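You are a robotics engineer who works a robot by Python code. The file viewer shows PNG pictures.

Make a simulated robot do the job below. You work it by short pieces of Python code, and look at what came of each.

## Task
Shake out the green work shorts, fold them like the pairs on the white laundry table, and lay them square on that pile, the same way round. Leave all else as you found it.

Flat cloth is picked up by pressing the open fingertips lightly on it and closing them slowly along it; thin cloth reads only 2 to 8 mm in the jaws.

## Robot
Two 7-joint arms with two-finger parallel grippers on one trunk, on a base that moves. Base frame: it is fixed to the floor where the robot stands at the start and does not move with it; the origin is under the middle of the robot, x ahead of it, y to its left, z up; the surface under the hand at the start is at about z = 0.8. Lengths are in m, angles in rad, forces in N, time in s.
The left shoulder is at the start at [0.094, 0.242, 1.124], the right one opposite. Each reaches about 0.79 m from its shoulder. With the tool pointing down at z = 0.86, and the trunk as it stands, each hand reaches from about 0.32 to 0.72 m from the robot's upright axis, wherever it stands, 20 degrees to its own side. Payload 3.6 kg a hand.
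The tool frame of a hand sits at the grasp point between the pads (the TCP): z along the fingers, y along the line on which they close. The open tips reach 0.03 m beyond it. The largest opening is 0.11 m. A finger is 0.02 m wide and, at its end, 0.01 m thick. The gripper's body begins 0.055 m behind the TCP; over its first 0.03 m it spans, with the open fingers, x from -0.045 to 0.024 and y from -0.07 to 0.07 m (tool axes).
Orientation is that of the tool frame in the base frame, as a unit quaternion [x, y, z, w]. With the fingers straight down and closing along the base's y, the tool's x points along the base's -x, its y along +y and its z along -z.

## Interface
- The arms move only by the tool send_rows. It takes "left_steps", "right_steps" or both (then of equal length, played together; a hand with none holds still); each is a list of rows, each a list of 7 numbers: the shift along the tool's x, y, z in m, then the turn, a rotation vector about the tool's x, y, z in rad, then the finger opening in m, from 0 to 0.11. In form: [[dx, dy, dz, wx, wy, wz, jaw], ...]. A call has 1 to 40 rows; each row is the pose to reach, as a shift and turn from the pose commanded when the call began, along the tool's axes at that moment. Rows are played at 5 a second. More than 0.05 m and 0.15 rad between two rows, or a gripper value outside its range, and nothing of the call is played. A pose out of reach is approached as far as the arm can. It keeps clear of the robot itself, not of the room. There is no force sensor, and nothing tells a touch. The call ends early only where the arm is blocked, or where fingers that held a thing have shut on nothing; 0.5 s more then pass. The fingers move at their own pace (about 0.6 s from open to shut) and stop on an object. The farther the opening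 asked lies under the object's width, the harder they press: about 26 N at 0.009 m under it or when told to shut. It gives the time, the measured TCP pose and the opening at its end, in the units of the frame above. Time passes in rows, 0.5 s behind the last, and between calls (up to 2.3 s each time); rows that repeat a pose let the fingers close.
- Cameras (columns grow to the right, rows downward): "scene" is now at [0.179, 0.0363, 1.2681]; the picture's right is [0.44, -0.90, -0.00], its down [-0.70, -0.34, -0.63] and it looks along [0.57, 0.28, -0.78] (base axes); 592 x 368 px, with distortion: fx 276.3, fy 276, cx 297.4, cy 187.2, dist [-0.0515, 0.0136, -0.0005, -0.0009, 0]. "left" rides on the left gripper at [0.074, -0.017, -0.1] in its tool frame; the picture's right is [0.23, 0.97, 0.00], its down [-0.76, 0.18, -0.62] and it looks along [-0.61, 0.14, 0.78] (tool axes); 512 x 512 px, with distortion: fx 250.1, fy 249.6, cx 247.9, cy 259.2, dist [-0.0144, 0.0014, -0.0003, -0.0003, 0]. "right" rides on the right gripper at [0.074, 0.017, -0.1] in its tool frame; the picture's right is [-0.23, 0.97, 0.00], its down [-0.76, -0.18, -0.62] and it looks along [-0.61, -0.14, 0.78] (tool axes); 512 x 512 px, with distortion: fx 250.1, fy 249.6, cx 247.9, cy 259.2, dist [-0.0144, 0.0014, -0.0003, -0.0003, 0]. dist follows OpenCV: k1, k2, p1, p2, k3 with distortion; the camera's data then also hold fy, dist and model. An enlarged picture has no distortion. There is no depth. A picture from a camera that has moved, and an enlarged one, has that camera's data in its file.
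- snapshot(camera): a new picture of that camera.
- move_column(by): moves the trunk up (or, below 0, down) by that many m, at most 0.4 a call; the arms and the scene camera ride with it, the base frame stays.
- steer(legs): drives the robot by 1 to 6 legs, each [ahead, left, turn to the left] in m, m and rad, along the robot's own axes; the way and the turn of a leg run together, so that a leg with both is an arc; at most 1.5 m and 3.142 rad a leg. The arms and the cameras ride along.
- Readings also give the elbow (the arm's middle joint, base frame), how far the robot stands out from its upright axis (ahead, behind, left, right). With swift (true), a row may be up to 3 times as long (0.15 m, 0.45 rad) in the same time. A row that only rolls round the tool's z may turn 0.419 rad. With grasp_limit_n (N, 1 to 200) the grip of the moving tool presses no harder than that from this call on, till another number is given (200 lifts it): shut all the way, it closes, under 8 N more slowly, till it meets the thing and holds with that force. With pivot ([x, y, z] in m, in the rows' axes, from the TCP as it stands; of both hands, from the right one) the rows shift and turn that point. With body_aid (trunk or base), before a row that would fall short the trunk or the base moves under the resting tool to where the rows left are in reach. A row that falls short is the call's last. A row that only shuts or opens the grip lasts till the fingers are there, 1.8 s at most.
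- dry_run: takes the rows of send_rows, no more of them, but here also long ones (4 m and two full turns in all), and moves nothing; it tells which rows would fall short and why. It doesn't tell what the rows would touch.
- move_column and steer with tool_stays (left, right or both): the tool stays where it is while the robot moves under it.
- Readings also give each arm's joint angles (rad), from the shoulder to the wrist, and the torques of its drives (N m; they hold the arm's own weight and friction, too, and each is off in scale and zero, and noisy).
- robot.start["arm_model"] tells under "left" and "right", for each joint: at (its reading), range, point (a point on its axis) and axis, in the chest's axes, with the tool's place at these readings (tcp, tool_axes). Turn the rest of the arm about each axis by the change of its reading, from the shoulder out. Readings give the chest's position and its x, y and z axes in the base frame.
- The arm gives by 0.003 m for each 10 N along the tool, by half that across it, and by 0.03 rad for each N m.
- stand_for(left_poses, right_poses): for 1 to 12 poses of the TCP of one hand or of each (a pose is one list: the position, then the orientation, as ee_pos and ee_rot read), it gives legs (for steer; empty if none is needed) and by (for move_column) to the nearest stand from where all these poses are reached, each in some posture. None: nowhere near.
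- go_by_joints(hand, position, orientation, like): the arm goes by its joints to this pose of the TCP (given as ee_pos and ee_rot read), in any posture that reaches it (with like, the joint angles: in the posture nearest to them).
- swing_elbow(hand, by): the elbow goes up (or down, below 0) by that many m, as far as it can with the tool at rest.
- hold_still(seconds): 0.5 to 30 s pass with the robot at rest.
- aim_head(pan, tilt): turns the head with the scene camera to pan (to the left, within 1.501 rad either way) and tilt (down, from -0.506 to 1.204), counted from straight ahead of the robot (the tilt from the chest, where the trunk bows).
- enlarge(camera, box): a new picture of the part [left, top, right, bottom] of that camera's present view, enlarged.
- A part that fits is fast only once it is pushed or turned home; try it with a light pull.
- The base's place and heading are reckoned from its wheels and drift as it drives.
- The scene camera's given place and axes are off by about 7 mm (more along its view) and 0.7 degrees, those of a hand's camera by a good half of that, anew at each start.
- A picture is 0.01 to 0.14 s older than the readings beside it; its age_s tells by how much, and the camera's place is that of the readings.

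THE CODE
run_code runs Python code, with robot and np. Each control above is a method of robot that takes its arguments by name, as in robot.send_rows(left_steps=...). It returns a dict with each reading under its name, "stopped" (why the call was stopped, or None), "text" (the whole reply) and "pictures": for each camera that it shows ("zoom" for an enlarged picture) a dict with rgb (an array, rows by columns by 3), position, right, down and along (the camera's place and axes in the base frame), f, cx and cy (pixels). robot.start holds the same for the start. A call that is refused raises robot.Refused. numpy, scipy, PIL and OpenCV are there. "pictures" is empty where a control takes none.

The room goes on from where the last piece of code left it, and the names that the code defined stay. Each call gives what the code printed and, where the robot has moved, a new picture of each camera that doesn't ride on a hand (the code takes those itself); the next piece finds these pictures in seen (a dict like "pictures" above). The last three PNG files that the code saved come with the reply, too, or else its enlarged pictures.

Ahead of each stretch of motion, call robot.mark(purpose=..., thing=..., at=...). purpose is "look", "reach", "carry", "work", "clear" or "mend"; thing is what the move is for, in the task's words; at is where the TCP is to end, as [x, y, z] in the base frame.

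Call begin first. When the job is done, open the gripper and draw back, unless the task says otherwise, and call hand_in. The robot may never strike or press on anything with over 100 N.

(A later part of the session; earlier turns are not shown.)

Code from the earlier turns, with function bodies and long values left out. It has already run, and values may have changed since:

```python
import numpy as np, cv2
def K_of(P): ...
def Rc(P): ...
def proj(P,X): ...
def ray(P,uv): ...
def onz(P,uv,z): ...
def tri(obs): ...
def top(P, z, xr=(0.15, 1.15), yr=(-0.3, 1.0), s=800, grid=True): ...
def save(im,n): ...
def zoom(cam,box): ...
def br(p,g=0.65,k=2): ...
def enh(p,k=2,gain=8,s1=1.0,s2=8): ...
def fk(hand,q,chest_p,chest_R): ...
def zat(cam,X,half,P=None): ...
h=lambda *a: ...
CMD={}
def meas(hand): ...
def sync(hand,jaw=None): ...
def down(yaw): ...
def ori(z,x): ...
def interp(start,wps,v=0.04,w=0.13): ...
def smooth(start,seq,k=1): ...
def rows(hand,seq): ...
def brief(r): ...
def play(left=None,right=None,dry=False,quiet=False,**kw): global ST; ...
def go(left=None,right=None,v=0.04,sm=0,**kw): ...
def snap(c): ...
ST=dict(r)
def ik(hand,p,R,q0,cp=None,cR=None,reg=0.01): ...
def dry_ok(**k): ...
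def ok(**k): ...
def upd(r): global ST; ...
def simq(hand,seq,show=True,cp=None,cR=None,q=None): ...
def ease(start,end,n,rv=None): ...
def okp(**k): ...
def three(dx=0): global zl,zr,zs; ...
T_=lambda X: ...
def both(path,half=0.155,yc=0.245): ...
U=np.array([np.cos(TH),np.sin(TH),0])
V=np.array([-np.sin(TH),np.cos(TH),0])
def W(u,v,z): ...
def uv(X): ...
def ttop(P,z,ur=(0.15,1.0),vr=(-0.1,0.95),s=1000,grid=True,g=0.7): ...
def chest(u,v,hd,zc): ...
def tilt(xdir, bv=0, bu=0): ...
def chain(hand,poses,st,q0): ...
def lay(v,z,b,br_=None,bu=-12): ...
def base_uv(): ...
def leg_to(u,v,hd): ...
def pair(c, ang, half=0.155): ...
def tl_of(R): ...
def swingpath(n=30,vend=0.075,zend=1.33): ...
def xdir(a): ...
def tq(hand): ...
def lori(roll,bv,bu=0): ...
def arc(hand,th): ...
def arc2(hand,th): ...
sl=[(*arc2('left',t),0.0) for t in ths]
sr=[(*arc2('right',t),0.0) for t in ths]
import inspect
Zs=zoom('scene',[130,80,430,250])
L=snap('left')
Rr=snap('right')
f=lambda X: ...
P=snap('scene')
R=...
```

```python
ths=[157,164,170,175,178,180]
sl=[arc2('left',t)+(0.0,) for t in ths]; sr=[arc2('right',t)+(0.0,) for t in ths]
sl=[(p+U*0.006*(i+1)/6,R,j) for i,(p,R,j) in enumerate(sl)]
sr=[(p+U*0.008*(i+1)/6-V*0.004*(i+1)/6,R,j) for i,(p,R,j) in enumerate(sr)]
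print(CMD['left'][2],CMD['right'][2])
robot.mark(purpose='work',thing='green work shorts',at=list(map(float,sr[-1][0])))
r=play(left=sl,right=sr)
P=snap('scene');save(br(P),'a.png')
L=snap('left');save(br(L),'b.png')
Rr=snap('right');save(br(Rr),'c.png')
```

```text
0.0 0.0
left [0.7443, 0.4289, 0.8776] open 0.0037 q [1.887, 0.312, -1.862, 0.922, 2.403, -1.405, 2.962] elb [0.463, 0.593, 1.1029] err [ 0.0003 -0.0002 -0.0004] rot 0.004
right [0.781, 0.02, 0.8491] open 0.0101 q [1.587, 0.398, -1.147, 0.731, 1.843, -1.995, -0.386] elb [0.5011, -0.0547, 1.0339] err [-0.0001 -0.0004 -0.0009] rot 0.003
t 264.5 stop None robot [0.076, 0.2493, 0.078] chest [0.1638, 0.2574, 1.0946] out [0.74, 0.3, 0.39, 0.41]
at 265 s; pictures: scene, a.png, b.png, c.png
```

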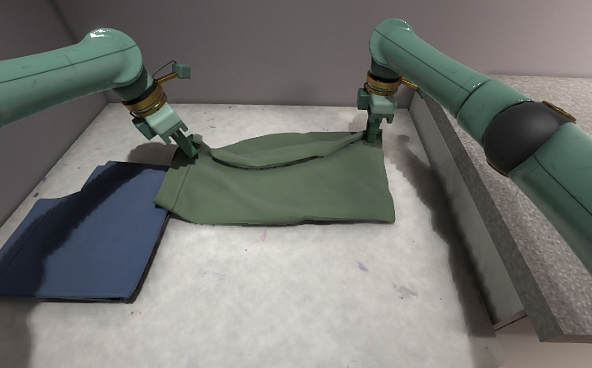

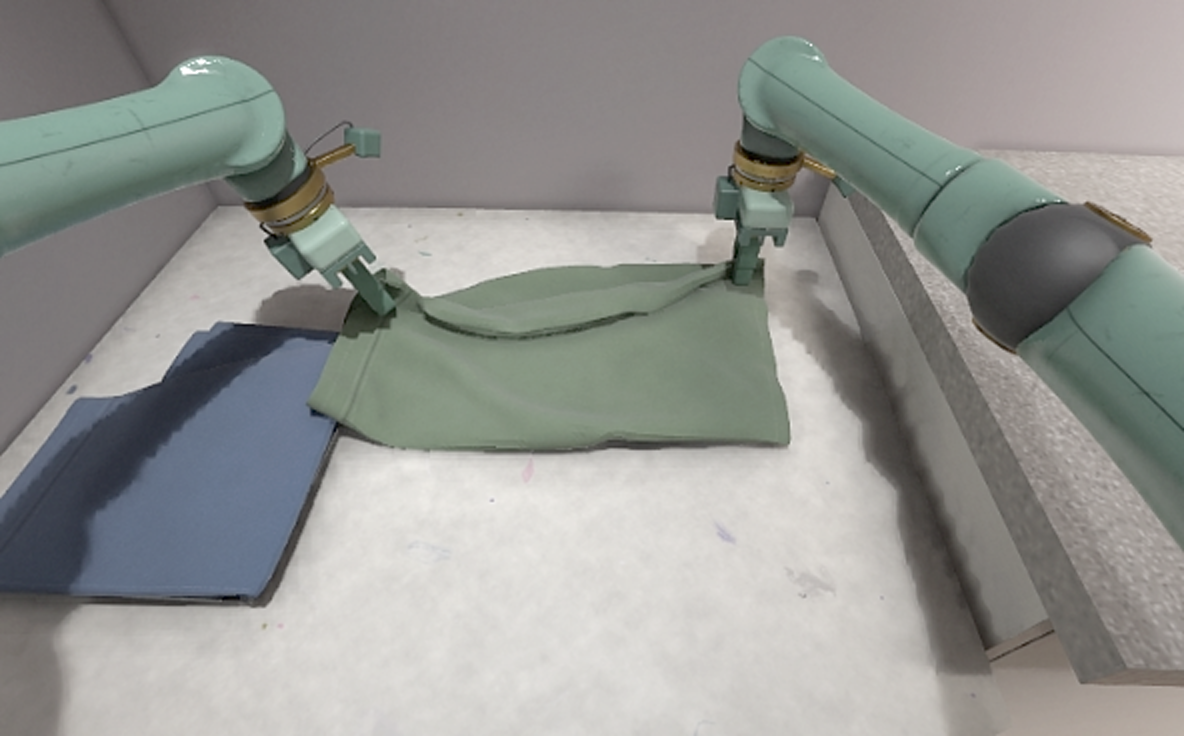

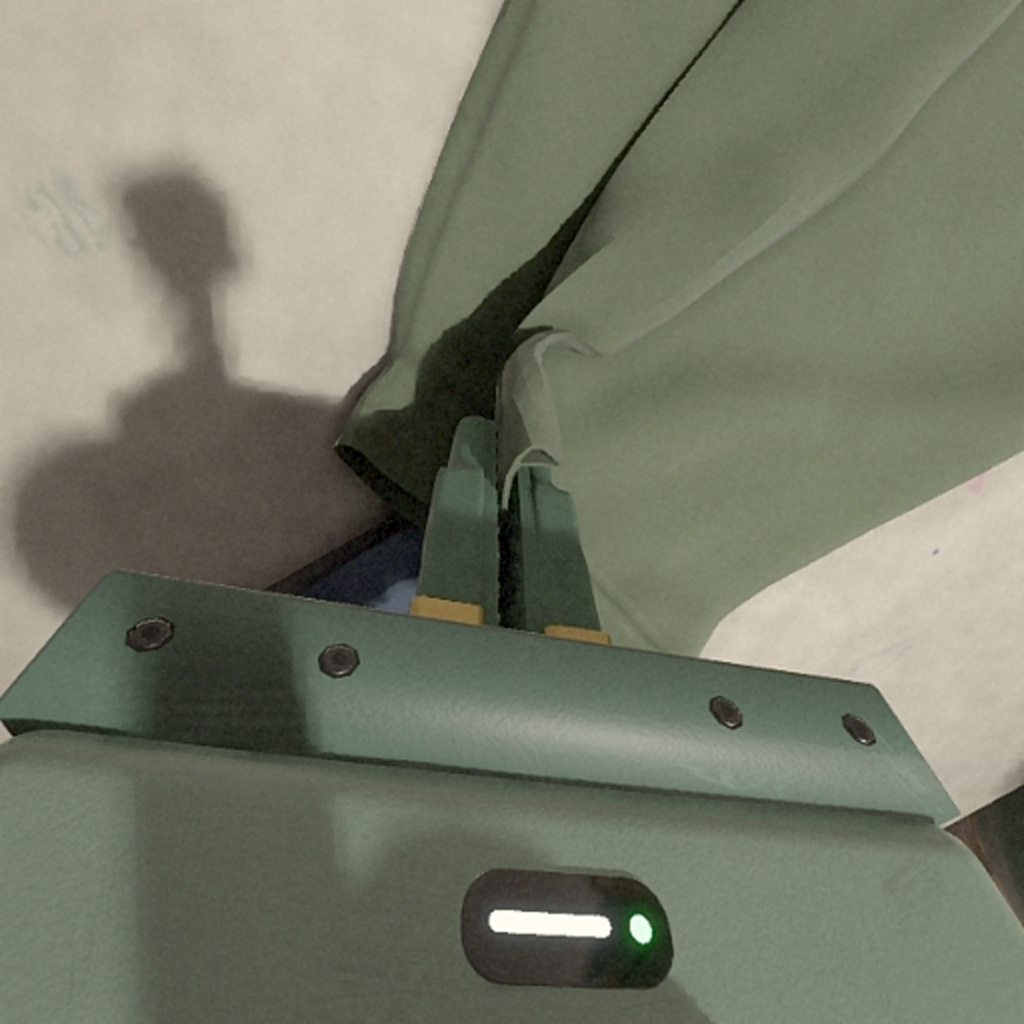

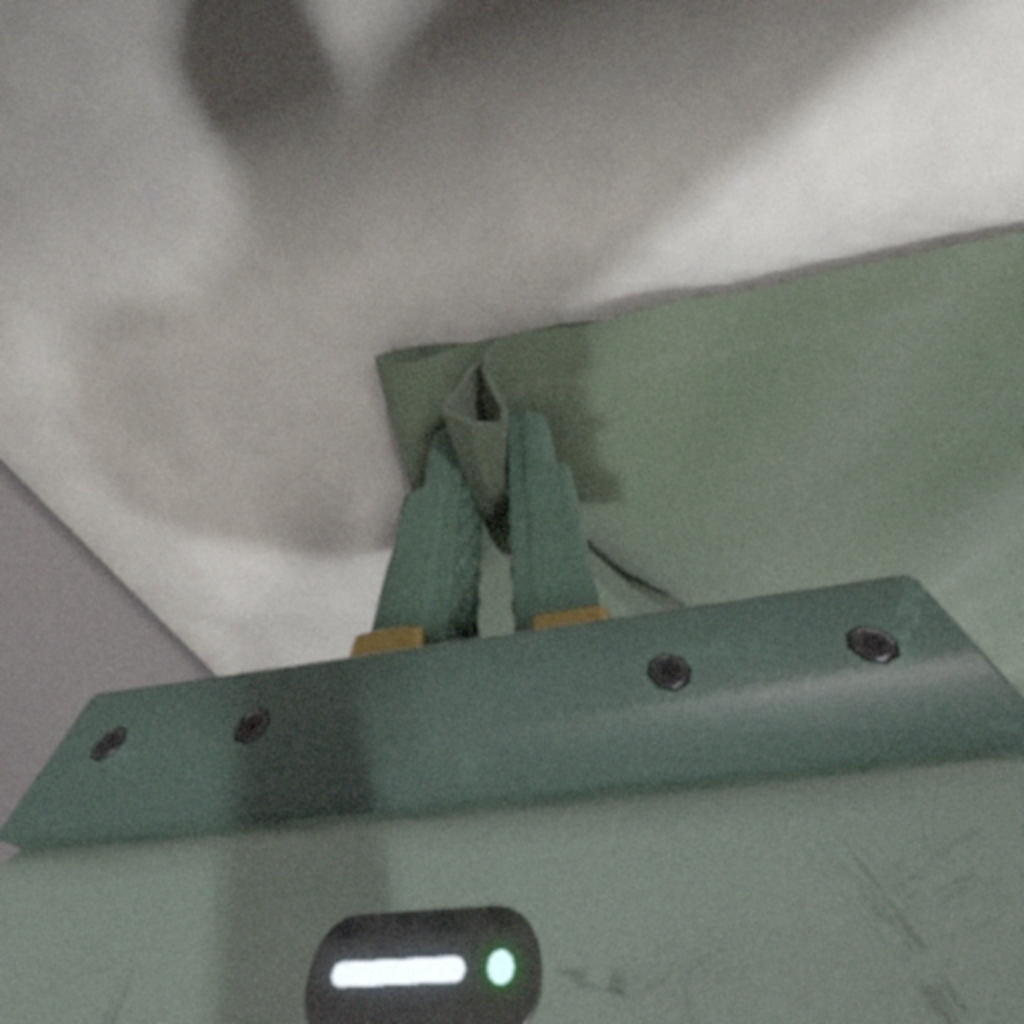

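```python
from scipy.spatial.transform import Rotation as Rot
pl,Rl,_=CMD['left']; pr,Rr0,_=CMD['right']
print(f(pl),f(pr))
def lean(R,deg): # tips swing outward (+u)
    return Rot.from_rotvec(-V*np.radians(deg))*R
print(np.round(lean(Rr0,15).as_matrix()[:,2]@U,2))
wl=[(W(0.675,0.556,0.873),lean(Rl,4),0.035,3),(W(0.705,0.562,0.866),lean(Rl,12),0.045,2),(W(0.725,0.562,0.866),lean(Rl,17),0.045,2),(W(0.72,0.55,0.93),lean(Rl,22),0.045,3)]
wr=[(W(0.779,0.149,0.851),lean(Rr0,4),0.035,3),(W(0.805,0.149,0.853),lean(Rr0,12),0.045,2),(W(0.822,0.149,0.856),lean(Rr0,18),0.045,2),(W(0.80,0.149,0.92),lean(Rr0,22),0.045,3)]
print(ok(left=wl,right=wr))
```

```text
[[0.663 0.546 0.878]] [[0.767 0.149 0.85 ]]
0.26
every row is in reach
True
at 265 s; pictures: scene
```

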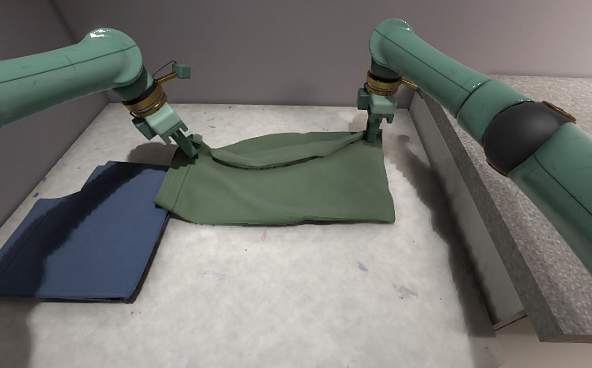

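```python
robot.mark(purpose='clear',thing='green work shorts',at=list(map(float,wr[-1][0])))
r=go(left=wl,right=wr)
P=snap('scene');save(br(P),'a.png')
L=snap('left');save(br(L),'b.png')
Rr=snap('right');save(br(Rr),'c.png')
```

```text
left [0.8015, 0.4232, 0.9284] open 0.045 q [1.937, 0.36, -1.84, 0.995, 2.155, -1.023, 2.836] elb [0.457, 0.606, 1.1179] err [ 0.0006 -0.0004 -0.0016] rot 0.006
right [0.8132, 0.014, 0.9188] open 0.0449 q [1.618, 0.555, -1.147, 1.107, 1.581, -1.794, -0.297] elb [0.4879, -0.102, 1.0469] err [-0.0004 -0.0009 -0.0012] rot 0.006
t 267.2 stop None robot [0.076, 0.2493, 0.078] chest [0.1641, 0.2574, 1.0942] out [0.78, 0.3, 0.4, 0.46]
at 267 s; pictures: scene, a.png, b.png, c.png
```

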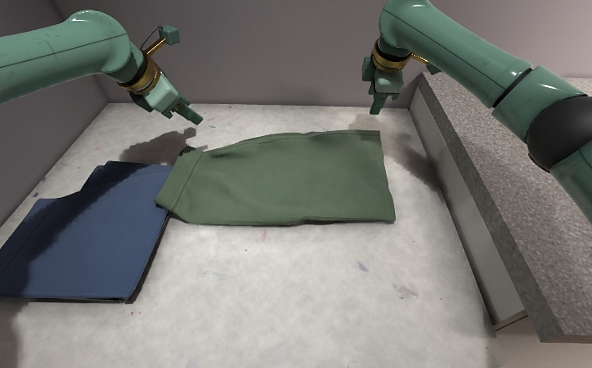

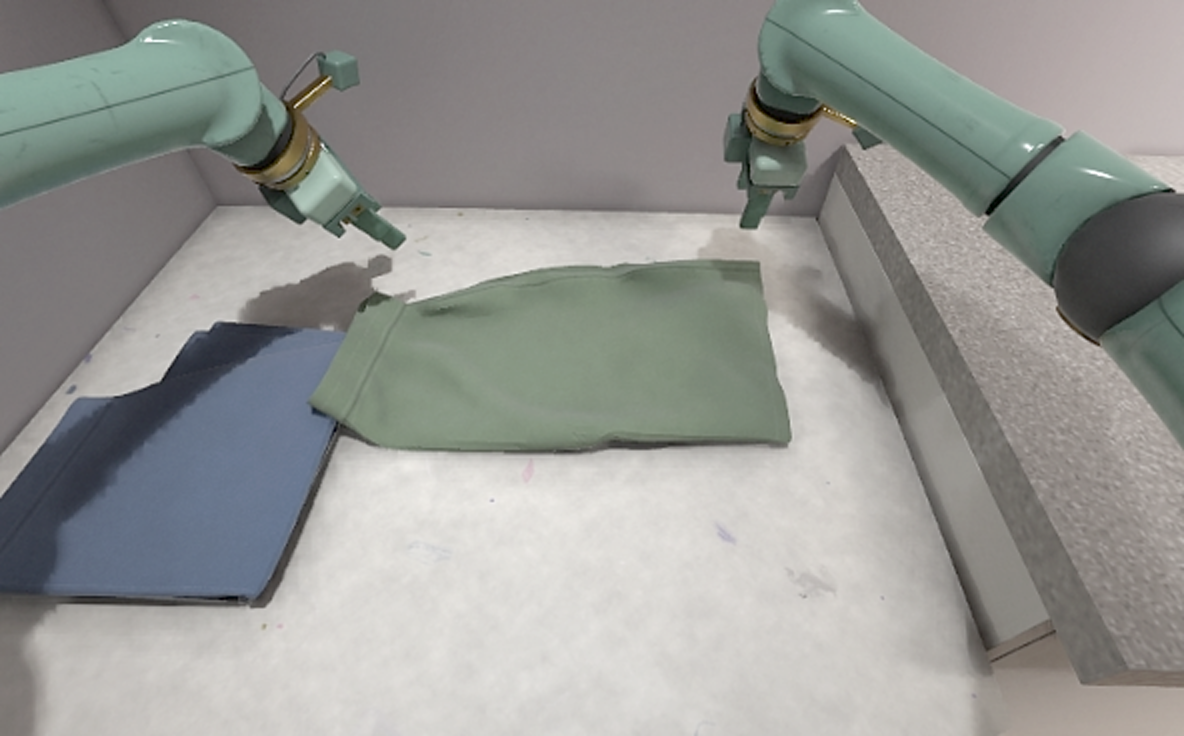

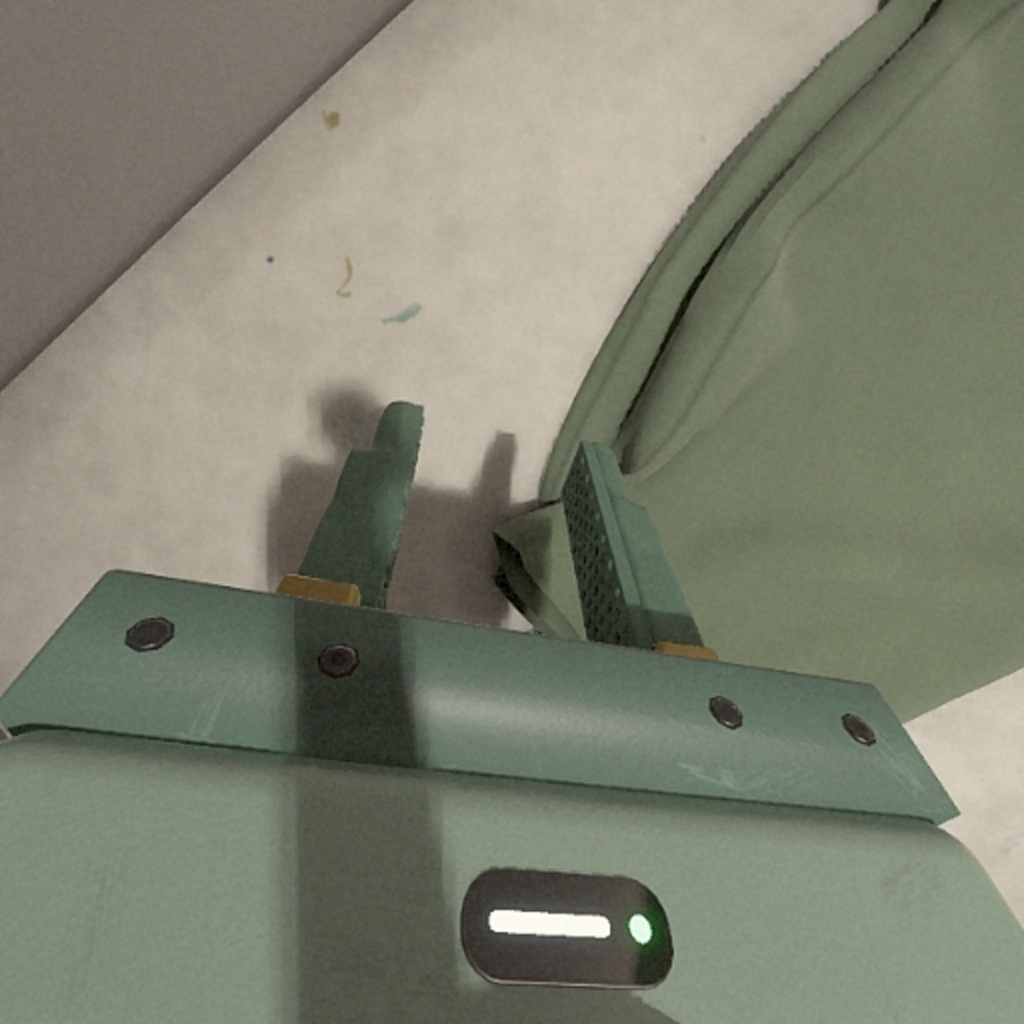

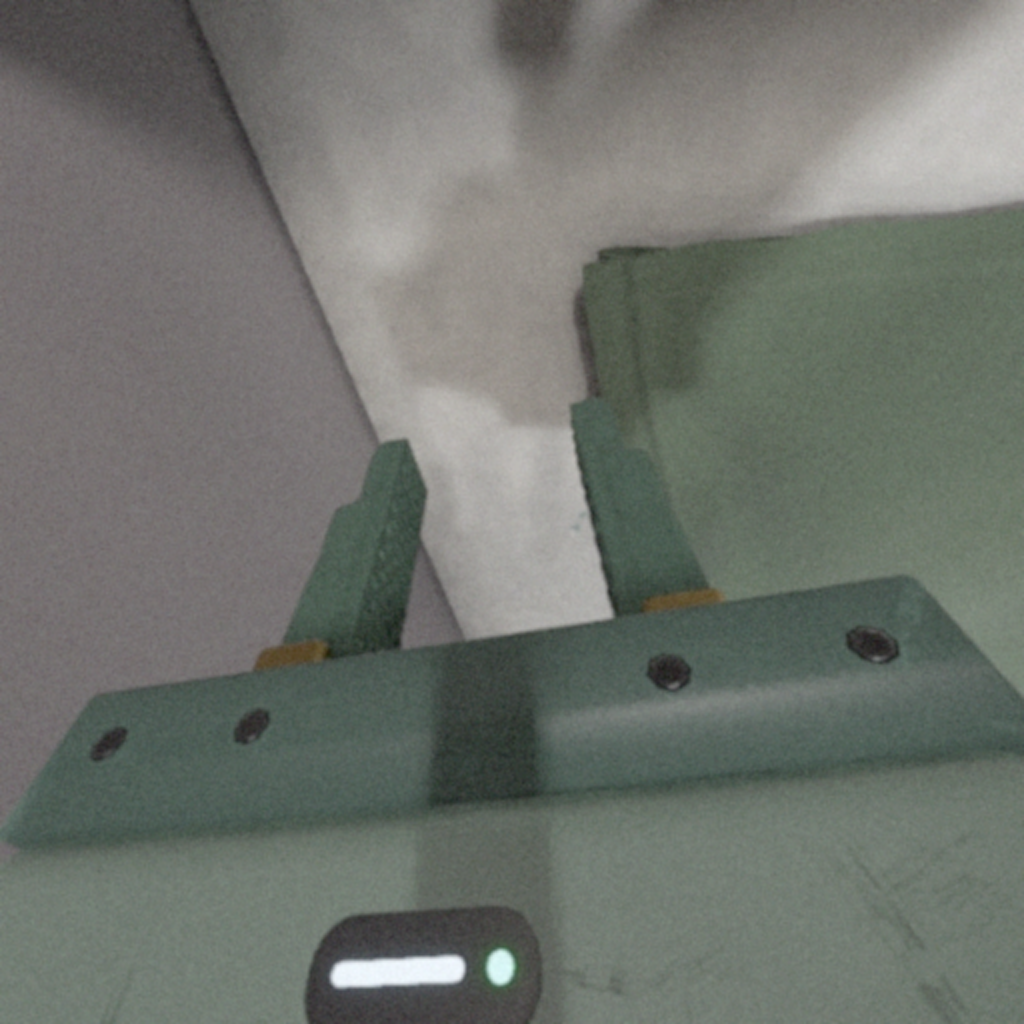

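```python
Zs=zoom('scene',[140,110,420,250]);save(br(Zs,k=2),'a.png')
im=ttop(P,0.812,(0.25,0.9),(0.0,0.9),1200,g=0.7);save(im,'b.png')
Z2=zoom('scene',[0,140,200,320]);save(br(Z2,k=2),'c.png')
print(base_uv(),ST.keys() if hasattr(ST,'keys') else ST)
```

```text
[ 0.03381134  0.25842462 13.9690708 ] dict_keys(['stopped', 'text', 'clock', 'left_ee_pos', 'left_ee_rot', 'left_opening', 'left_joint angles', 'left_joint torques', 'left_elbow', 'right_ee_pos', 'right_ee_rot', 'right_opening', 'right_joint angles', 'right_joint torques', 'right_elbow', "left joints allow a turn about the tool's z of", "right joints allow a turn about the tool's z of", 'trunk travel left (down, up)', 'robot x, y, heading', 'stands out', 'chest position', 'chest axes', 'head pan, tilt', 'pictures'])
at 267 s; pictures: a.png, b.png, c.png
```

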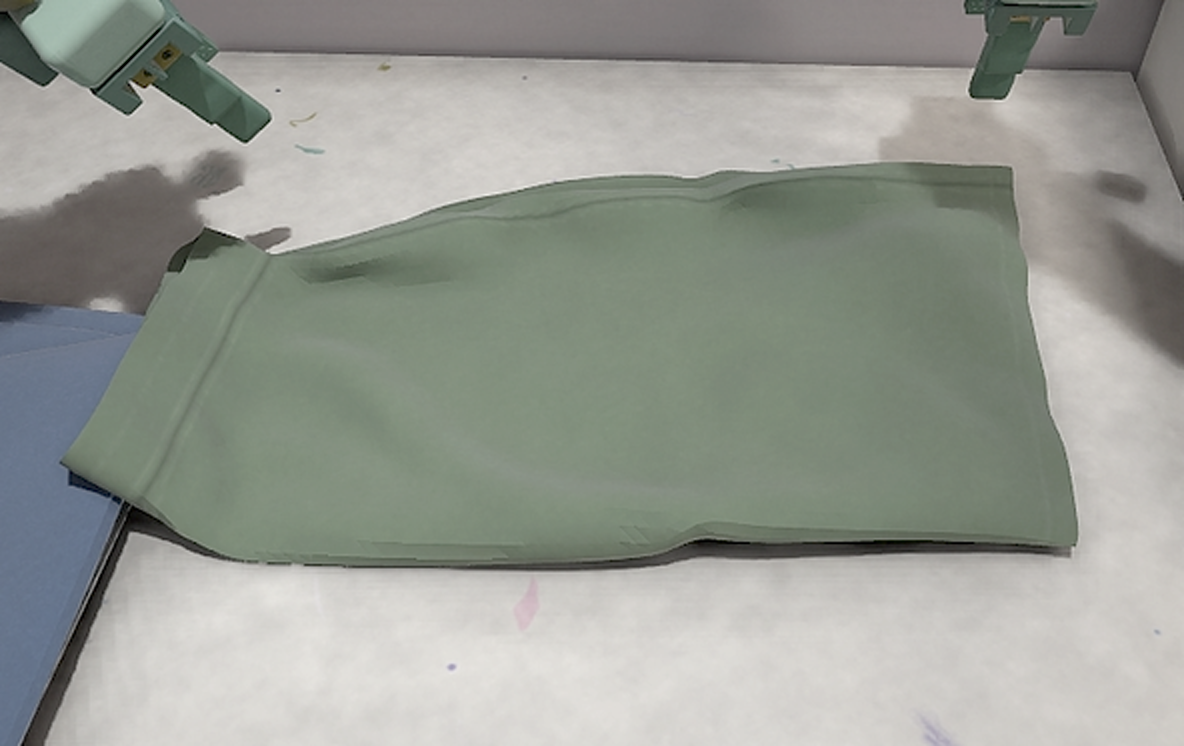

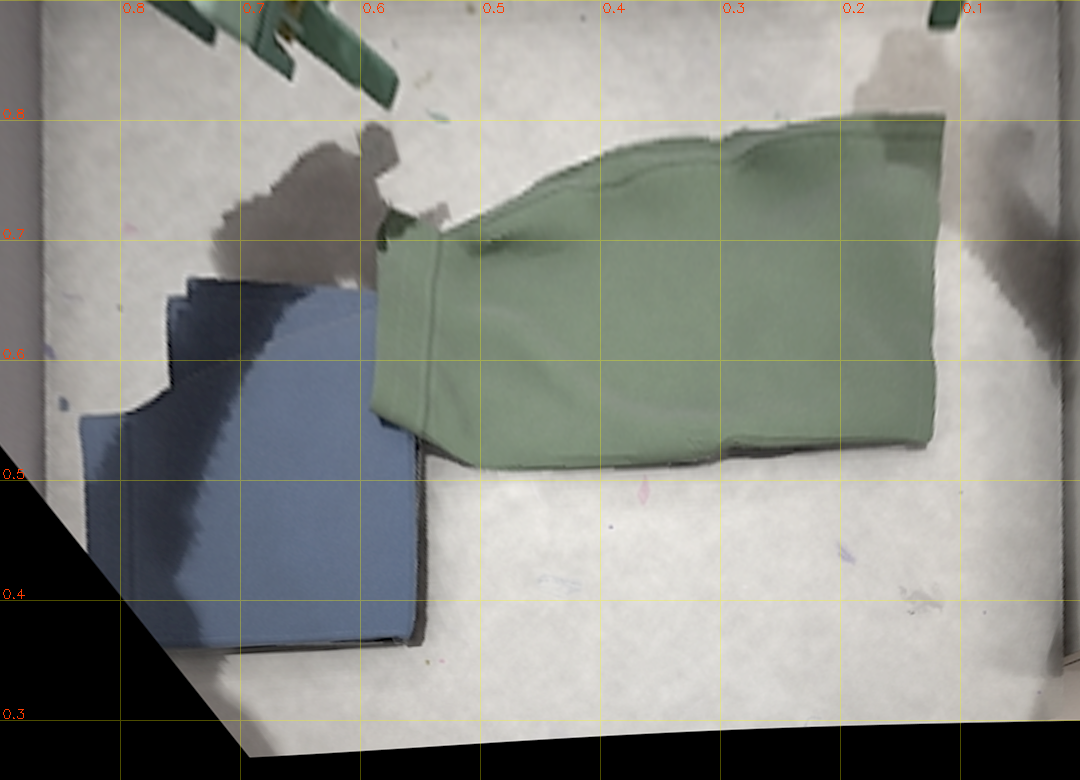

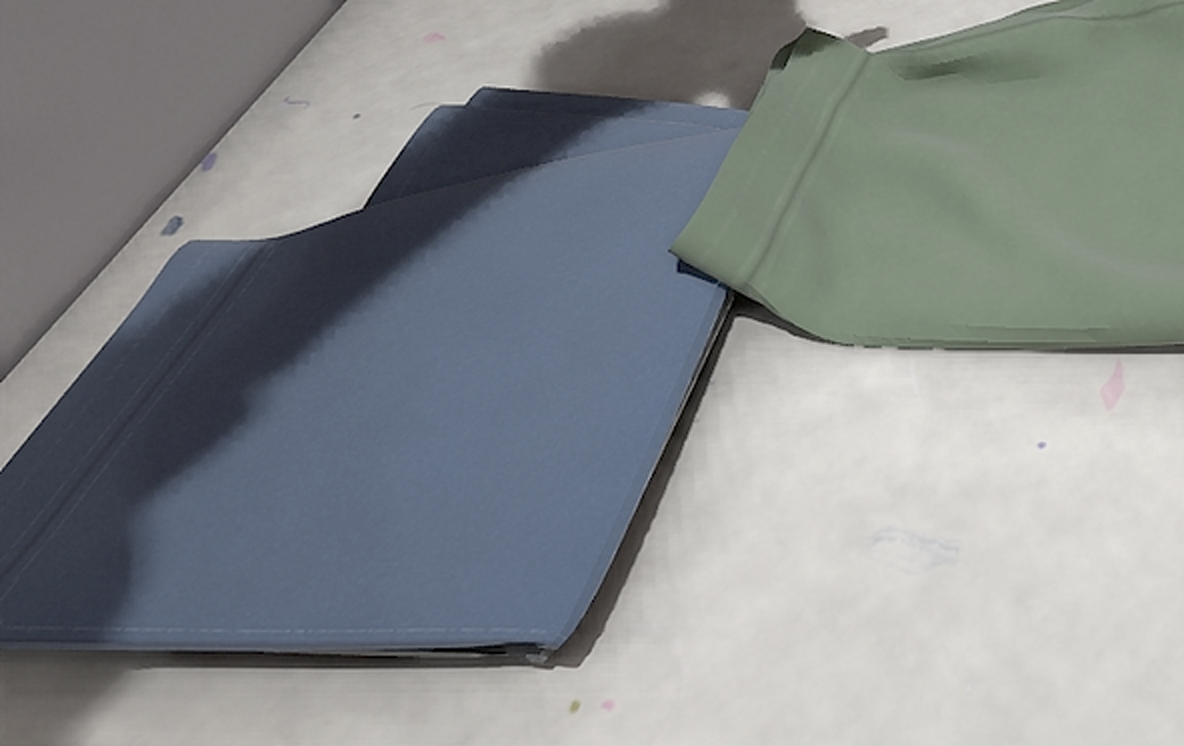

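```python
import inspect
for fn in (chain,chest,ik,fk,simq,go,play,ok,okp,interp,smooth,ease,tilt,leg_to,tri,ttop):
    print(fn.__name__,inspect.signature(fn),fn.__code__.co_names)
ql=np.array(ST['left_joint angles']);qr=np.array(ST['right_joint angles'])
print(chain('right',[(W(0.745,0.308,0.836),tilt(-U,0,0))],(0.034,0.258,14,1.094),qr))
print(chain('left',[(W(0.55,0.308,0.836),tilt(-U,0,0))],(0.034,0.258,14,1.094),ql))
print(ST['chest axes'],ST['trunk travel left (down, up)'])
print([j['range'] for j in robot.start['arm_model']['left']['joints']] if 'joints' in robot.start['arm_model']['left'] else robot.start['arm_model']['left'])
```

```text
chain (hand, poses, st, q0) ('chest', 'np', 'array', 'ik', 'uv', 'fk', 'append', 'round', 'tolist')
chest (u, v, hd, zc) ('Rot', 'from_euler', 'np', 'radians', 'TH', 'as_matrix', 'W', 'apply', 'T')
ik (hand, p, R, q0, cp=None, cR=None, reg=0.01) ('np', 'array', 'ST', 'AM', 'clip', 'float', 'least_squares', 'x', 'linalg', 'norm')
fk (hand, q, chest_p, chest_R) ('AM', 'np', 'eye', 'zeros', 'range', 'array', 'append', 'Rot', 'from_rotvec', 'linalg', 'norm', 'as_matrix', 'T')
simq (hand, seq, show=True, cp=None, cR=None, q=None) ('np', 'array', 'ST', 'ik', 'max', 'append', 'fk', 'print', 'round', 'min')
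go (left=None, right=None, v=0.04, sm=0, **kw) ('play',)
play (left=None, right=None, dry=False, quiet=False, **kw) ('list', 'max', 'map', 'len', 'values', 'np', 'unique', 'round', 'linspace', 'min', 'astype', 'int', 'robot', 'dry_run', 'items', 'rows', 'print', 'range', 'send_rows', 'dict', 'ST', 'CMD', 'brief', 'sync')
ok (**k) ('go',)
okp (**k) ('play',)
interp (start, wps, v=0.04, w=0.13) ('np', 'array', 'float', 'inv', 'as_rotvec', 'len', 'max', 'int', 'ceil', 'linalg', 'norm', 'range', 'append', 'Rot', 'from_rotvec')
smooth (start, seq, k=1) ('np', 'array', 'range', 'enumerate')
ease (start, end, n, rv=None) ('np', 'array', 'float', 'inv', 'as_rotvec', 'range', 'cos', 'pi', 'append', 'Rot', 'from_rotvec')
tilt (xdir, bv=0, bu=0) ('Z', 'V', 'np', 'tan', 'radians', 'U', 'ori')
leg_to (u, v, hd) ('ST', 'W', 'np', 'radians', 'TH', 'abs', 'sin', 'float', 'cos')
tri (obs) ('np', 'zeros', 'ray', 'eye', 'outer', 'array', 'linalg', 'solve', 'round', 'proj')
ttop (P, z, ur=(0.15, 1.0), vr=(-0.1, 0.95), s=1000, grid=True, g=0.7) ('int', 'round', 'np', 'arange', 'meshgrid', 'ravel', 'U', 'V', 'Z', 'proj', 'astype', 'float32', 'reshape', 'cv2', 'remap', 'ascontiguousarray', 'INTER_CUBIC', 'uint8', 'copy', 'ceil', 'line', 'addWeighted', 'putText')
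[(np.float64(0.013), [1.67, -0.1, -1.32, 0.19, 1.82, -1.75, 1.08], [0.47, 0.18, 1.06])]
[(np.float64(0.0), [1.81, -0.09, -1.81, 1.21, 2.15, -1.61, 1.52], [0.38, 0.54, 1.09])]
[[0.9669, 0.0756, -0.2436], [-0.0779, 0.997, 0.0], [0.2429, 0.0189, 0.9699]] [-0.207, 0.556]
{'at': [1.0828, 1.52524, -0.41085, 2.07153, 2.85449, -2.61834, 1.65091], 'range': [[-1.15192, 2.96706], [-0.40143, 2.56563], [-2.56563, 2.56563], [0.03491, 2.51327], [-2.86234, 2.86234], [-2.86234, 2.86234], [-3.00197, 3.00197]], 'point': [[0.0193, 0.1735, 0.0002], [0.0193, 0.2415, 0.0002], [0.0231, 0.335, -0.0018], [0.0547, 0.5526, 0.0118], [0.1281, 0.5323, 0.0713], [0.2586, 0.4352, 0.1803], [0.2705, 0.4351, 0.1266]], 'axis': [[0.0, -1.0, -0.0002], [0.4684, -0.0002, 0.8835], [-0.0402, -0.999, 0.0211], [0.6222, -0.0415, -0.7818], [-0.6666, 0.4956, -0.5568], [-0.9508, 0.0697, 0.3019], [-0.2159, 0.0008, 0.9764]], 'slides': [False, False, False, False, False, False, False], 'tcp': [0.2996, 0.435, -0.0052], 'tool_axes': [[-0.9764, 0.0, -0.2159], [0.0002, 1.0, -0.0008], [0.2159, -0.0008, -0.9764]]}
at 267 s; pictures: none, as the robot has not moved
```

```python
def rotu(R,deg): # wrist leans to the right (-v), fingers point left
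    return Rot.from_rotvec(U*np.radians(deg))*R
print(np.round(rotu(tilt(-U,0,0),30).as_matrix()[:,2]@V,2))
def plan(hand,bu):
    u0,u1=(0.552,0.392) if hand=='left' else (0.742,0.582)
    R0=tilt(-U,0,bu)
    return [(W(u0,0.308,0.836),R0),(W(u0,0.308,0.95),R0),(W((u0*2+u1)/3,0.33,1.10),rotu(R0,5)),(W((u0+u1)/2,0.55,1.13),rotu(R0,20)),(W(u1,0.70,1.13),rotu(R0,32)),(W(u1,0.80,1.10),rotu(R0,40)),(W(u1,0.70,1.0),rotu(R0,45)),(W(u1,0.61,0.92),rotu(R0,50)),(W(u1,0.565,0.865),rotu(R0,55))]
q0l=np.array([1.81,-0.09,-1.81,1.21,2.15,-1.61,1.52]);q0r=np.array([1.67,0.1,-1.32,0.6,1.82,-1.75,1.08])
for st in [(0.04,0.30,30,1.094),(0.04,0.34,35,1.094),(0.04,0.38,28,1.094),(0.04,0.36,45,1.094)]:
    print('STAND',st)
    for hand,q0,bu in (('left',q0l,-10),('right',q0r,-8)):
        for o in chain(hand,plan(hand,bu),st,q0): print(hand[0],*o)
```

```text
0.5
STAND (0.04, 0.3, 30, 1.094)
l 0.033 [1.59, -0.39, -1.57, 1.12, 1.68, -1.62, 1.49] [0.31, 0.57, 1.03]
l 0.033 [1.94, -0.39, -1.57, 1.14, 2.05, -1.65, 1.51] [0.32, 0.57, 1.13]
l 0.011 [2.42, -0.39, -1.57, 1.07, 2.6, -1.91, 1.56] [0.27, 0.55, 1.25]
l 0.0 [2.48, 0.07, -1.72, 1.43, 2.6, -2.11, 1.45] [0.22, 0.68, 1.28]
l 0.0 [2.54, 0.51, -1.81, 1.84, 2.46, -2.21, 1.41] [0.13, 0.78, 1.28]
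l 0.0 [2.4, 0.68, -1.83, 1.86, 2.15, -2.24, 1.25] [0.11, 0.82, 1.23]
l 0.0 [2.34, 0.4, -2.0, 2.07, 2.11, -2.18, 1.71] [0.18, 0.77, 1.23]
l 0.0 [2.25, 0.01, -2.12, 2.02, 2.15, -2.14, 2.05] [0.26, 0.68, 1.21]
l 0.0 [2.14, -0.25, -2.22, 1.88, 2.18, -2.14, 2.18] [0.3, 0.61, 1.17]
r 0.0 [1.57, 0.82, -1.41, 1.36, 1.84, -1.76, 1.6] [0.55, 0.07, 1.04]
r 0.0 [1.81, 0.83, -1.43, 1.37, 2.1, -2.03, 1.73] [0.55, 0.07, 1.1]
r 0.0 [2.19, 0.79, -1.52, 1.42, 2.51, -2.25, 1.99] [0.54, 0.08, 1.18]
r 0.0 [2.15, 0.24, -1.43, 0.91, 2.3, -1.91, 1.87] [0.52, 0.24, 1.2]
r 0.0 [2.14, -0.14, -1.42, 0.6, 2.15, -1.58, 1.82] [0.46, 0.34, 1.19]
r 0.032 [2.07, -0.39, -1.57, 0.25, 2.16, -1.16, 1.54] [0.4, 0.4, 1.16]
r 0.0 [2.0, 0.14, -1.75, 1.19, 1.84, -0.84, 1.91] [0.52, 0.28, 1.14]
r 0.0 [1.81, 0.49, -1.73, 1.64, 1.34, -0.69, 2.15] [0.56, 0.18, 1.09]
r 0.0 [1.59, 0.64, -1.66, 1.76, 1.03, -0.56, 2.19] [0.55, 0.13, 1.03]
STAND (0.04, 0.34, 35, 1.094)
l 0.085 [1.53, -0.39, -1.57, 1.25, 1.55, -1.47, 1.46] [0.28, 0.63, 1.01]
l 0.085 [1.93, -0.39, -1.57, 1.27, 1.93, -1.44, 1.48] [0.29, 0.63, 1.13]
l 0.057 [2.49, -0.39, -1.57, 1.2, 2.53, -1.61, 1.46] [0.24, 0.6, 1.27]
l 0.0 [2.57, -0.15, -1.78, 1.27, 2.67, -1.99, 1.33] [0.21, 0.66, 1.3]
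l 0.0 [2.63, 0.28, -1.87, 1.76, 2.47, -2.02, 1.33] [0.12, 0.77, 1.31]
l 0.0 [2.51, 0.45, -1.94, 1.81, 2.18, -2.03, 1.22] [0.11, 0.82, 1.27]
l 0.0 [2.44, 0.14, -2.05, 1.97, 2.14, -1.96, 1.64] [0.18, 0.76, 1.27]
l 0.0 [2.36, -0.26, -2.13, 1.88, 2.18, -1.94, 1.92] [0.25, 0.66, 1.23]
l 0.0 [2.05, -0.39, -2.11, 1.72, 2.26, -2.33, 2.22] [0.29, 0.64, 1.14]
r 0.0 [1.53, 1.09, -1.4, 1.53, 1.85, -1.71, 1.57] [0.54, 0.08, 1.05]
r 0.0 [1.79, 1.1, -1.4, 1.54, 2.12, -2.04, 1.71] [0.55, 0.08, 1.09]
r 0.0 [2.23, 1.05, -1.52, 1.58, 2.57, -2.35, 2.04] [0.54, 0.08, 1.17]
r 0.0 [2.14, 0.55, -1.4, 1.25, 2.33, -1.97, 2.02] [0.55, 0.24, 1.19]
r 0.0 [2.09, 0.23, -1.37, 1.13, 2.08, -1.64, 2.09] [0.52, 0.33, 1.18]
r 0.0 [2.02, -0.08, -1.37, 0.67, 1.93, -1.36, 1.81] [0.47, 0.41, 1.16]
r 0.0 [1.79, 0.43, -1.41, 1.52, 1.58, -1.14, 2.13] [0.56, 0.28, 1.09]
r 0.0 [1.55, 0.76, -1.4, 1.87, 1.29, -0.93, 2.15] [0.57, 0.18, 1.03]
r 0.0 [1.34, 0.91, -1.38, 1.96, 1.06, -0.69, 2.1] [0.55, 0.12, 1.0]
STAND (0.04, 0.38, 28, 1.094)
l 0.075 [1.55, -0.39, -1.57, 1.21, 1.58, -1.51, 1.56] [0.32, 0.64, 1.02]
l 0.075 [1.94, -0.39, -1.57, 1.23, 1.95, -1.49, 1.58] [0.32, 0.64, 1.13]
l 0.052 [2.47, -0.39, -1.57, 1.17, 2.54, -1.68, 1.58] [0.27, 0.61, 1.26]
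l 0.0 [2.59, -0.09, -1.78, 1.37, 2.71, -2.02, 1.5] [0.24, 0.69, 1.3]
l 0.0 [2.69, 0.34, -1.89, 1.88, 2.58, -2.09, 1.51] [0.15, 0.8, 1.32]
l 0.0 [2.58, 0.53, -1.97, 1.97, 2.31, -2.14, 1.44] [0.13, 0.86, 1.28]
l 0.0 [2.48, 0.16, -2.06, 2.07, 2.27, -2.03, 1.83] [0.22, 0.78, 1.27]
l 0.0 [2.37, -0.26, -2.12, 1.93, 2.31, -1.99, 2.07] [0.29, 0.67, 1.24]
l 0.0 [2.05, -0.39, -2.11, 1.75, 2.41, -2.38, 2.38] [0.32, 0.64, 1.14]
r 0.0 [1.54, 0.97, -1.38, 1.44, 1.84, -1.73, 1.49] [0.52, 0.09, 1.04]
r 0.0 [1.79, 0.98, -1.4, 1.45, 2.11, -2.03, 1.62] [0.53, 0.09, 1.09]
r 0.0 [2.2, 0.95, -1.51, 1.51, 2.55, -2.3, 1.92] [0.52, 0.09, 1.17]
r 0.0 [2.14, 0.46, -1.4, 1.2, 2.35, -1.95, 1.94] [0.54, 0.24, 1.19]
r 0.0 [2.1, 0.16, -1.37, 1.13, 2.11, -1.62, 2.03] [0.51, 0.33, 1.19]
r 0.0 [2.03, -0.14, -1.37, 0.69, 1.97, -1.35, 1.78] [0.47, 0.42, 1.16]
r 0.0 [1.79, 0.36, -1.41, 1.51, 1.62, -1.12, 2.06] [0.55, 0.28, 1.09]
r 0.0 [1.55, 0.68, -1.41, 1.85, 1.36, -0.91, 2.05] [0.55, 0.18, 1.03]
r 0.0 [1.36, 0.84, -1.4, 1.93, 1.17, -0.67, 1.94] [0.52, 0.12, 1.0]
STAND (0.04, 0.36, 45, 1.094)
l 0.15 [1.39, -0.39, -1.57, 1.39, 1.35, -1.32, 1.35] [0.22, 0.68, 0.98]
l 0.152 [1.9, -0.39, -1.57, 1.42, 1.79, -1.2, 1.39] [0.24, 0.69, 1.12]
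l 0.112 [2.61, -0.39, -1.57, 1.34, 2.5, -1.27, 1.28] [0.18, 0.63, 1.29]
l 0.006 [2.47, -0.39, -1.57, 1.04, 2.57, -2.11, 1.32] [0.2, 0.65, 1.26]
l 0.0 [2.48, 0.05, -1.67, 1.57, 2.44, -2.14, 1.34] [0.12, 0.76, 1.28]
l 0.0 [2.34, 0.21, -1.73, 1.63, 2.15, -2.15, 1.22] [0.1, 0.82, 1.25]
l 0.0 [2.31, -0.07, -1.88, 1.78, 2.13, -2.08, 1.61] [0.17, 0.76, 1.23]
l 0.0 [2.16, -0.39, -1.95, 1.68, 2.18, -2.23, 1.94] [0.23, 0.68, 1.18]
l 0.024 [1.73, -0.39, -1.87, 1.64, 2.25, -2.85, 2.37] [0.24, 0.69, 1.06]
r 0.0 [1.5, 1.46, -1.45, 1.69, 1.87, -1.58, 1.5] [0.54, 0.08, 1.08]
r 0.0 [1.72, 1.47, -1.33, 1.7, 2.14, -2.04, 1.68] [0.54, 0.08, 1.09]
r 0.0 [2.28, 1.38, -1.46, 1.73, 2.75, -2.63, 2.24] [0.55, 0.1, 1.13]
r 0.0 [2.1, 0.9, -1.28, 1.52, 2.38, -2.15, 2.21] [0.58, 0.24, 1.16]
r 0.0 [2.02, 0.58, -1.23, 1.48, 2.06, -1.82, 2.32] [0.57, 0.34, 1.16]
r 0.0 [1.92, 0.35, -1.23, 1.21, 1.78, -1.53, 2.14] [0.55, 0.41, 1.13]
r 0.0 [1.64, 0.77, -1.21, 1.81, 1.54, -1.31, 2.26] [0.59, 0.29, 1.06]
r 0.0 [1.36, 1.11, -1.21, 2.11, 1.26, -0.96, 2.2] [0.58, 0.18, 1.03]
r 0.0 [1.14, 1.26, -1.23, 2.16, 0.95, -0.61, 2.18] [0.56, 0.13, 1.02]
at 267 s; pictures: none, as the robot has not moved
```

```python
res=[]
for v0 in (0.23,0.26,0.29):
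  for hd in (17,20,23,26):
    st=(0.04,v0,hd,1.094)
    ol=chain('left',plan('left',-5)[:3],st,q0l);orr=chain('right',plan('right',-8)[:3],st,q0r)
    print(st,max(o[0] for o in ol),min(o[1][1] for o in ol),'|',max(o[0] for o in orr),min(o[1][3] for o in orr))
ql1=np.array([2.48,0.07,-1.72,1.43,2.6,-2.11,1.45]);qr1=np.array([2.14,0.55,-1.4,1.25,2.33,-1.97,2.02])
for zc in (1.094,1.17):
 for v0 in (0.24,0.27,0.30):
  for hd in (35,42,49,56):
    st=(0.04,v0,hd,zc)
    ol=chain('left',plan('left',-5)[4:],st,ql1);orr=chain('right',plan('right',-8)[4:],st,qr1)
    print(st,max(o[0] for o in ol),'q2min',min(o[1][1] for o in ol),'elb',max(o[2][1] for o in ol),'|',max(o[0] for o in orr),'q4min',min(o[1][3] for o in orr),'q2',min(o[1][1] for o in orr))
```

```text
(0.04, 0.23, 17, 1.094) 0.0 -0.05 | 0.0 0.65
(0.04, 0.23, 20, 1.094) 0.0 -0.13 | 0.0 0.82
(0.04, 0.23, 23, 1.094) 0.0 -0.21 | 0.0 0.95
(0.04, 0.23, 26, 1.094) 0.0 -0.29 | 0.0 1.06
(0.04, 0.26, 17, 1.094) 0.0 -0.14 | 0.0 0.82
(0.04, 0.26, 20, 1.094) 0.0 -0.22 | 0.0 0.95
(0.04, 0.26, 23, 1.094) 0.0 -0.3 | 0.0 1.06
(0.04, 0.26, 26, 1.094) 0.0 -0.39 | 0.0 1.16
(0.04, 0.29, 17, 1.094) 0.0 -0.23 | 0.0 0.95
(0.04, 0.29, 20, 1.094) 0.0 -0.3 | 0.0 1.06
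(0.04, 0.29, 23, 1.094) 0.0 -0.39 | 0.0 1.15
(0.04, 0.29, 26, 1.094) 0.015 -0.39 | 0.0 1.24
(0.04, 0.24, 35, 1.094) 0.0 q2min -0.16 elb 0.76 | 0.135 q4min 0.04 q2 -0.39
(0.04, 0.24, 42, 1.094) 0.0 q2min -0.29 elb 0.74 | 0.158 q4min 0.04 q2 -0.27
(0.04, 0.24, 49, 1.094) 0.0 q2min -0.39 elb 0.71 | 0.179 q4min 0.04 q2 -0.14
(0.04, 0.24, 56, 1.094) 0.0 q2min -0.39 elb 0.67 | 0.0 q4min 0.76 q2 0.26
(0.04, 0.27, 35, 1.094) 0.0 q2min -0.26 elb 0.78 | 0.15 q4min 0.04 q2 -0.36
(0.04, 0.27, 42, 1.094) 0.0 q2min -0.38 elb 0.76 | 0.172 q4min 0.04 q2 -0.24
(0.04, 0.27, 49, 1.094) 0.0 q2min -0.39 elb 0.73 | 0.0 q4min 0.7 q2 0.12
(0.04, 0.27, 56, 1.094) 0.013 q2min -0.39 elb 0.7 | 0.0 q4min 1.01 q2 0.4
(0.04, 0.3, 35, 1.094) 0.0 q2min -0.35 elb 0.8 | 0.163 q4min 0.04 q2 -0.34
(0.04, 0.3, 42, 1.094) 0.0 q2min -0.39 elb 0.78 | 0.0 q4min 0.63 q2 -0.01
(0.04, 0.3, 49, 1.094) 0.007 q2min -0.39 elb 0.75 | 0.0 q4min 0.97 q2 0.27
(0.04, 0.3, 56, 1.094) 0.031 q2min -0.39 elb 0.72 | 0.0 q4min 1.2 q2 0.51
(0.04, 0.24, 35, 1.17) 0.0 q2min -0.17 elb 0.75 | 0.103 q4min 0.04 q2 -0.39
(0.04, 0.24, 42, 1.17) 0.0 q2min -0.29 elb 0.73 | 0.126 q4min 0.04 q2 -0.27
(0.04, 0.24, 49, 1.17) 0.0 q2min -0.39 elb 0.7 | 0.147 q4min 0.04 q2 -0.14
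(0.04, 0.24, 56, 1.17) 0.0 q2min -0.39 elb 0.66 | 0.0 q4min 0.72 q2 0.24
(0.04, 0.27, 35, 1.17) 0.0 q2min -0.26 elb 0.78 | 0.118 q4min 0.04 q2 -0.36
(0.04, 0.27, 42, 1.17) 0.0 q2min -0.38 elb 0.75 | 0.14 q4min 0.04 q2 -0.24
(0.04, 0.27, 49, 1.17) 0.0 q2min -0.39 elb 0.73 | 0.0 q4min 0.66 q2 0.1
(0.04, 0.27, 56, 1.17) 0.005 q2min -0.39 elb 0.69 | 0.0 q4min 0.99 q2 0.39
(0.04, 0.3, 35, 1.17) 0.0 q2min -0.35 elb 0.8 | 0.131 q4min 0.04 q2 -0.34
(0.04, 0.3, 42, 1.17) 0.0 q2min -0.39 elb 0.78 | 0.0 q4min 0.58 q2 -0.03
(0.04, 0.3, 49, 1.17) 0.0 q2min -0.39 elb 0.75 | 0.0 q4min 0.95 q2 0.27
(0.04, 0.3, 56, 1.17) 0.018 q2min -0.39 elb 0.72 | 0.0 q4min 1.18 q2 0.51
at 267 s; pictures: none, as the robot has not moved
```

```python
P_old=P
robot.mark(purpose='reach',thing='green work shorts',at=list(map(float,W(0.742,0.308,0.88))))
r=robot.steer(legs=[leg_to(0.04,0.265,21)]);upd(r)
print(base_uv(),f(CMD['left'][0]),f(CMD['right'][0]))
RL0=tilt(-U,0,-3);RR0=tilt(U,0,-4)
sl=ease(CMD['left'],(W(0.552,0.308,0.885),RL0,0.085),26)
sr=ease(CMD['right'],(W(0.742,0.308,0.885),RR0,0.085),26)
simq('left',sl[::5]+sl[-1:]);simq('right',sr[::5]+sr[-1:])
print(okp(left=sl,right=sr))
```

```text
left [0.7815, 0.5155, 0.9289] open 0.045 q [1.937, 0.361, -1.84, 0.997, 2.155, -1.023, 2.838] elb [0.418, 0.6562, 1.1191] err [0. 0. 0.] rot 0.0
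right [0.843, 0.1108, 0.919] open 0.0449 q [1.618, 0.553, -1.147, 1.105, 1.581, -1.794, -0.297] elb [0.5339, -0.044, 1.047] err [0. 0. 0.] rot 0.0
t 268.4 stop None robot [0.0856, 0.2573, 0.196] chest [0.1693, 0.2737, 1.0941] out [0.78, 0.31, 0.4, 0.46]
[ 0.0419593   0.26789936 20.72997278] [[0.686 0.637 0.929]] [[0.813 0.248 0.919]]
left q [ 1.9  -0.26 -1.74  1.14  2.19 -1.69  1.53] worst 0.0 elbow min [0.42 0.47 1.11] max [0.45 0.66 1.12]
right q [ 1.59  0.38 -1.13  1.01  1.87 -2.11 -1.51] worst 0.0 elbow min [ 0.53 -0.04  1.03] max [0.54 0.01 1.05]
every row is in reach
True
at 268 s; pictures: scene
```

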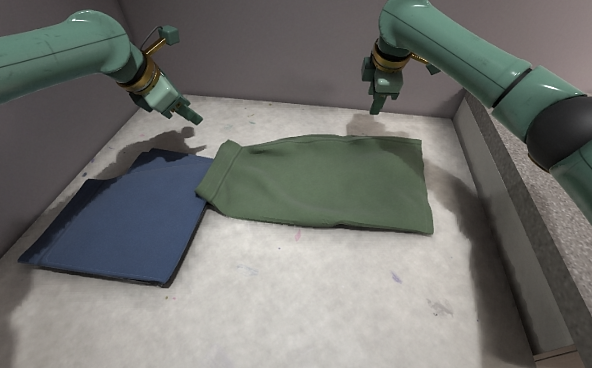

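```python
P1=snap('scene');Zp=zoom('scene',[0,130,260,300]);save(br(Zp,k=2),'a.png')
L1=snap('left');save(br(L1),'b.png')
```

```text
at 268 s; pictures: a.png, b.png
```

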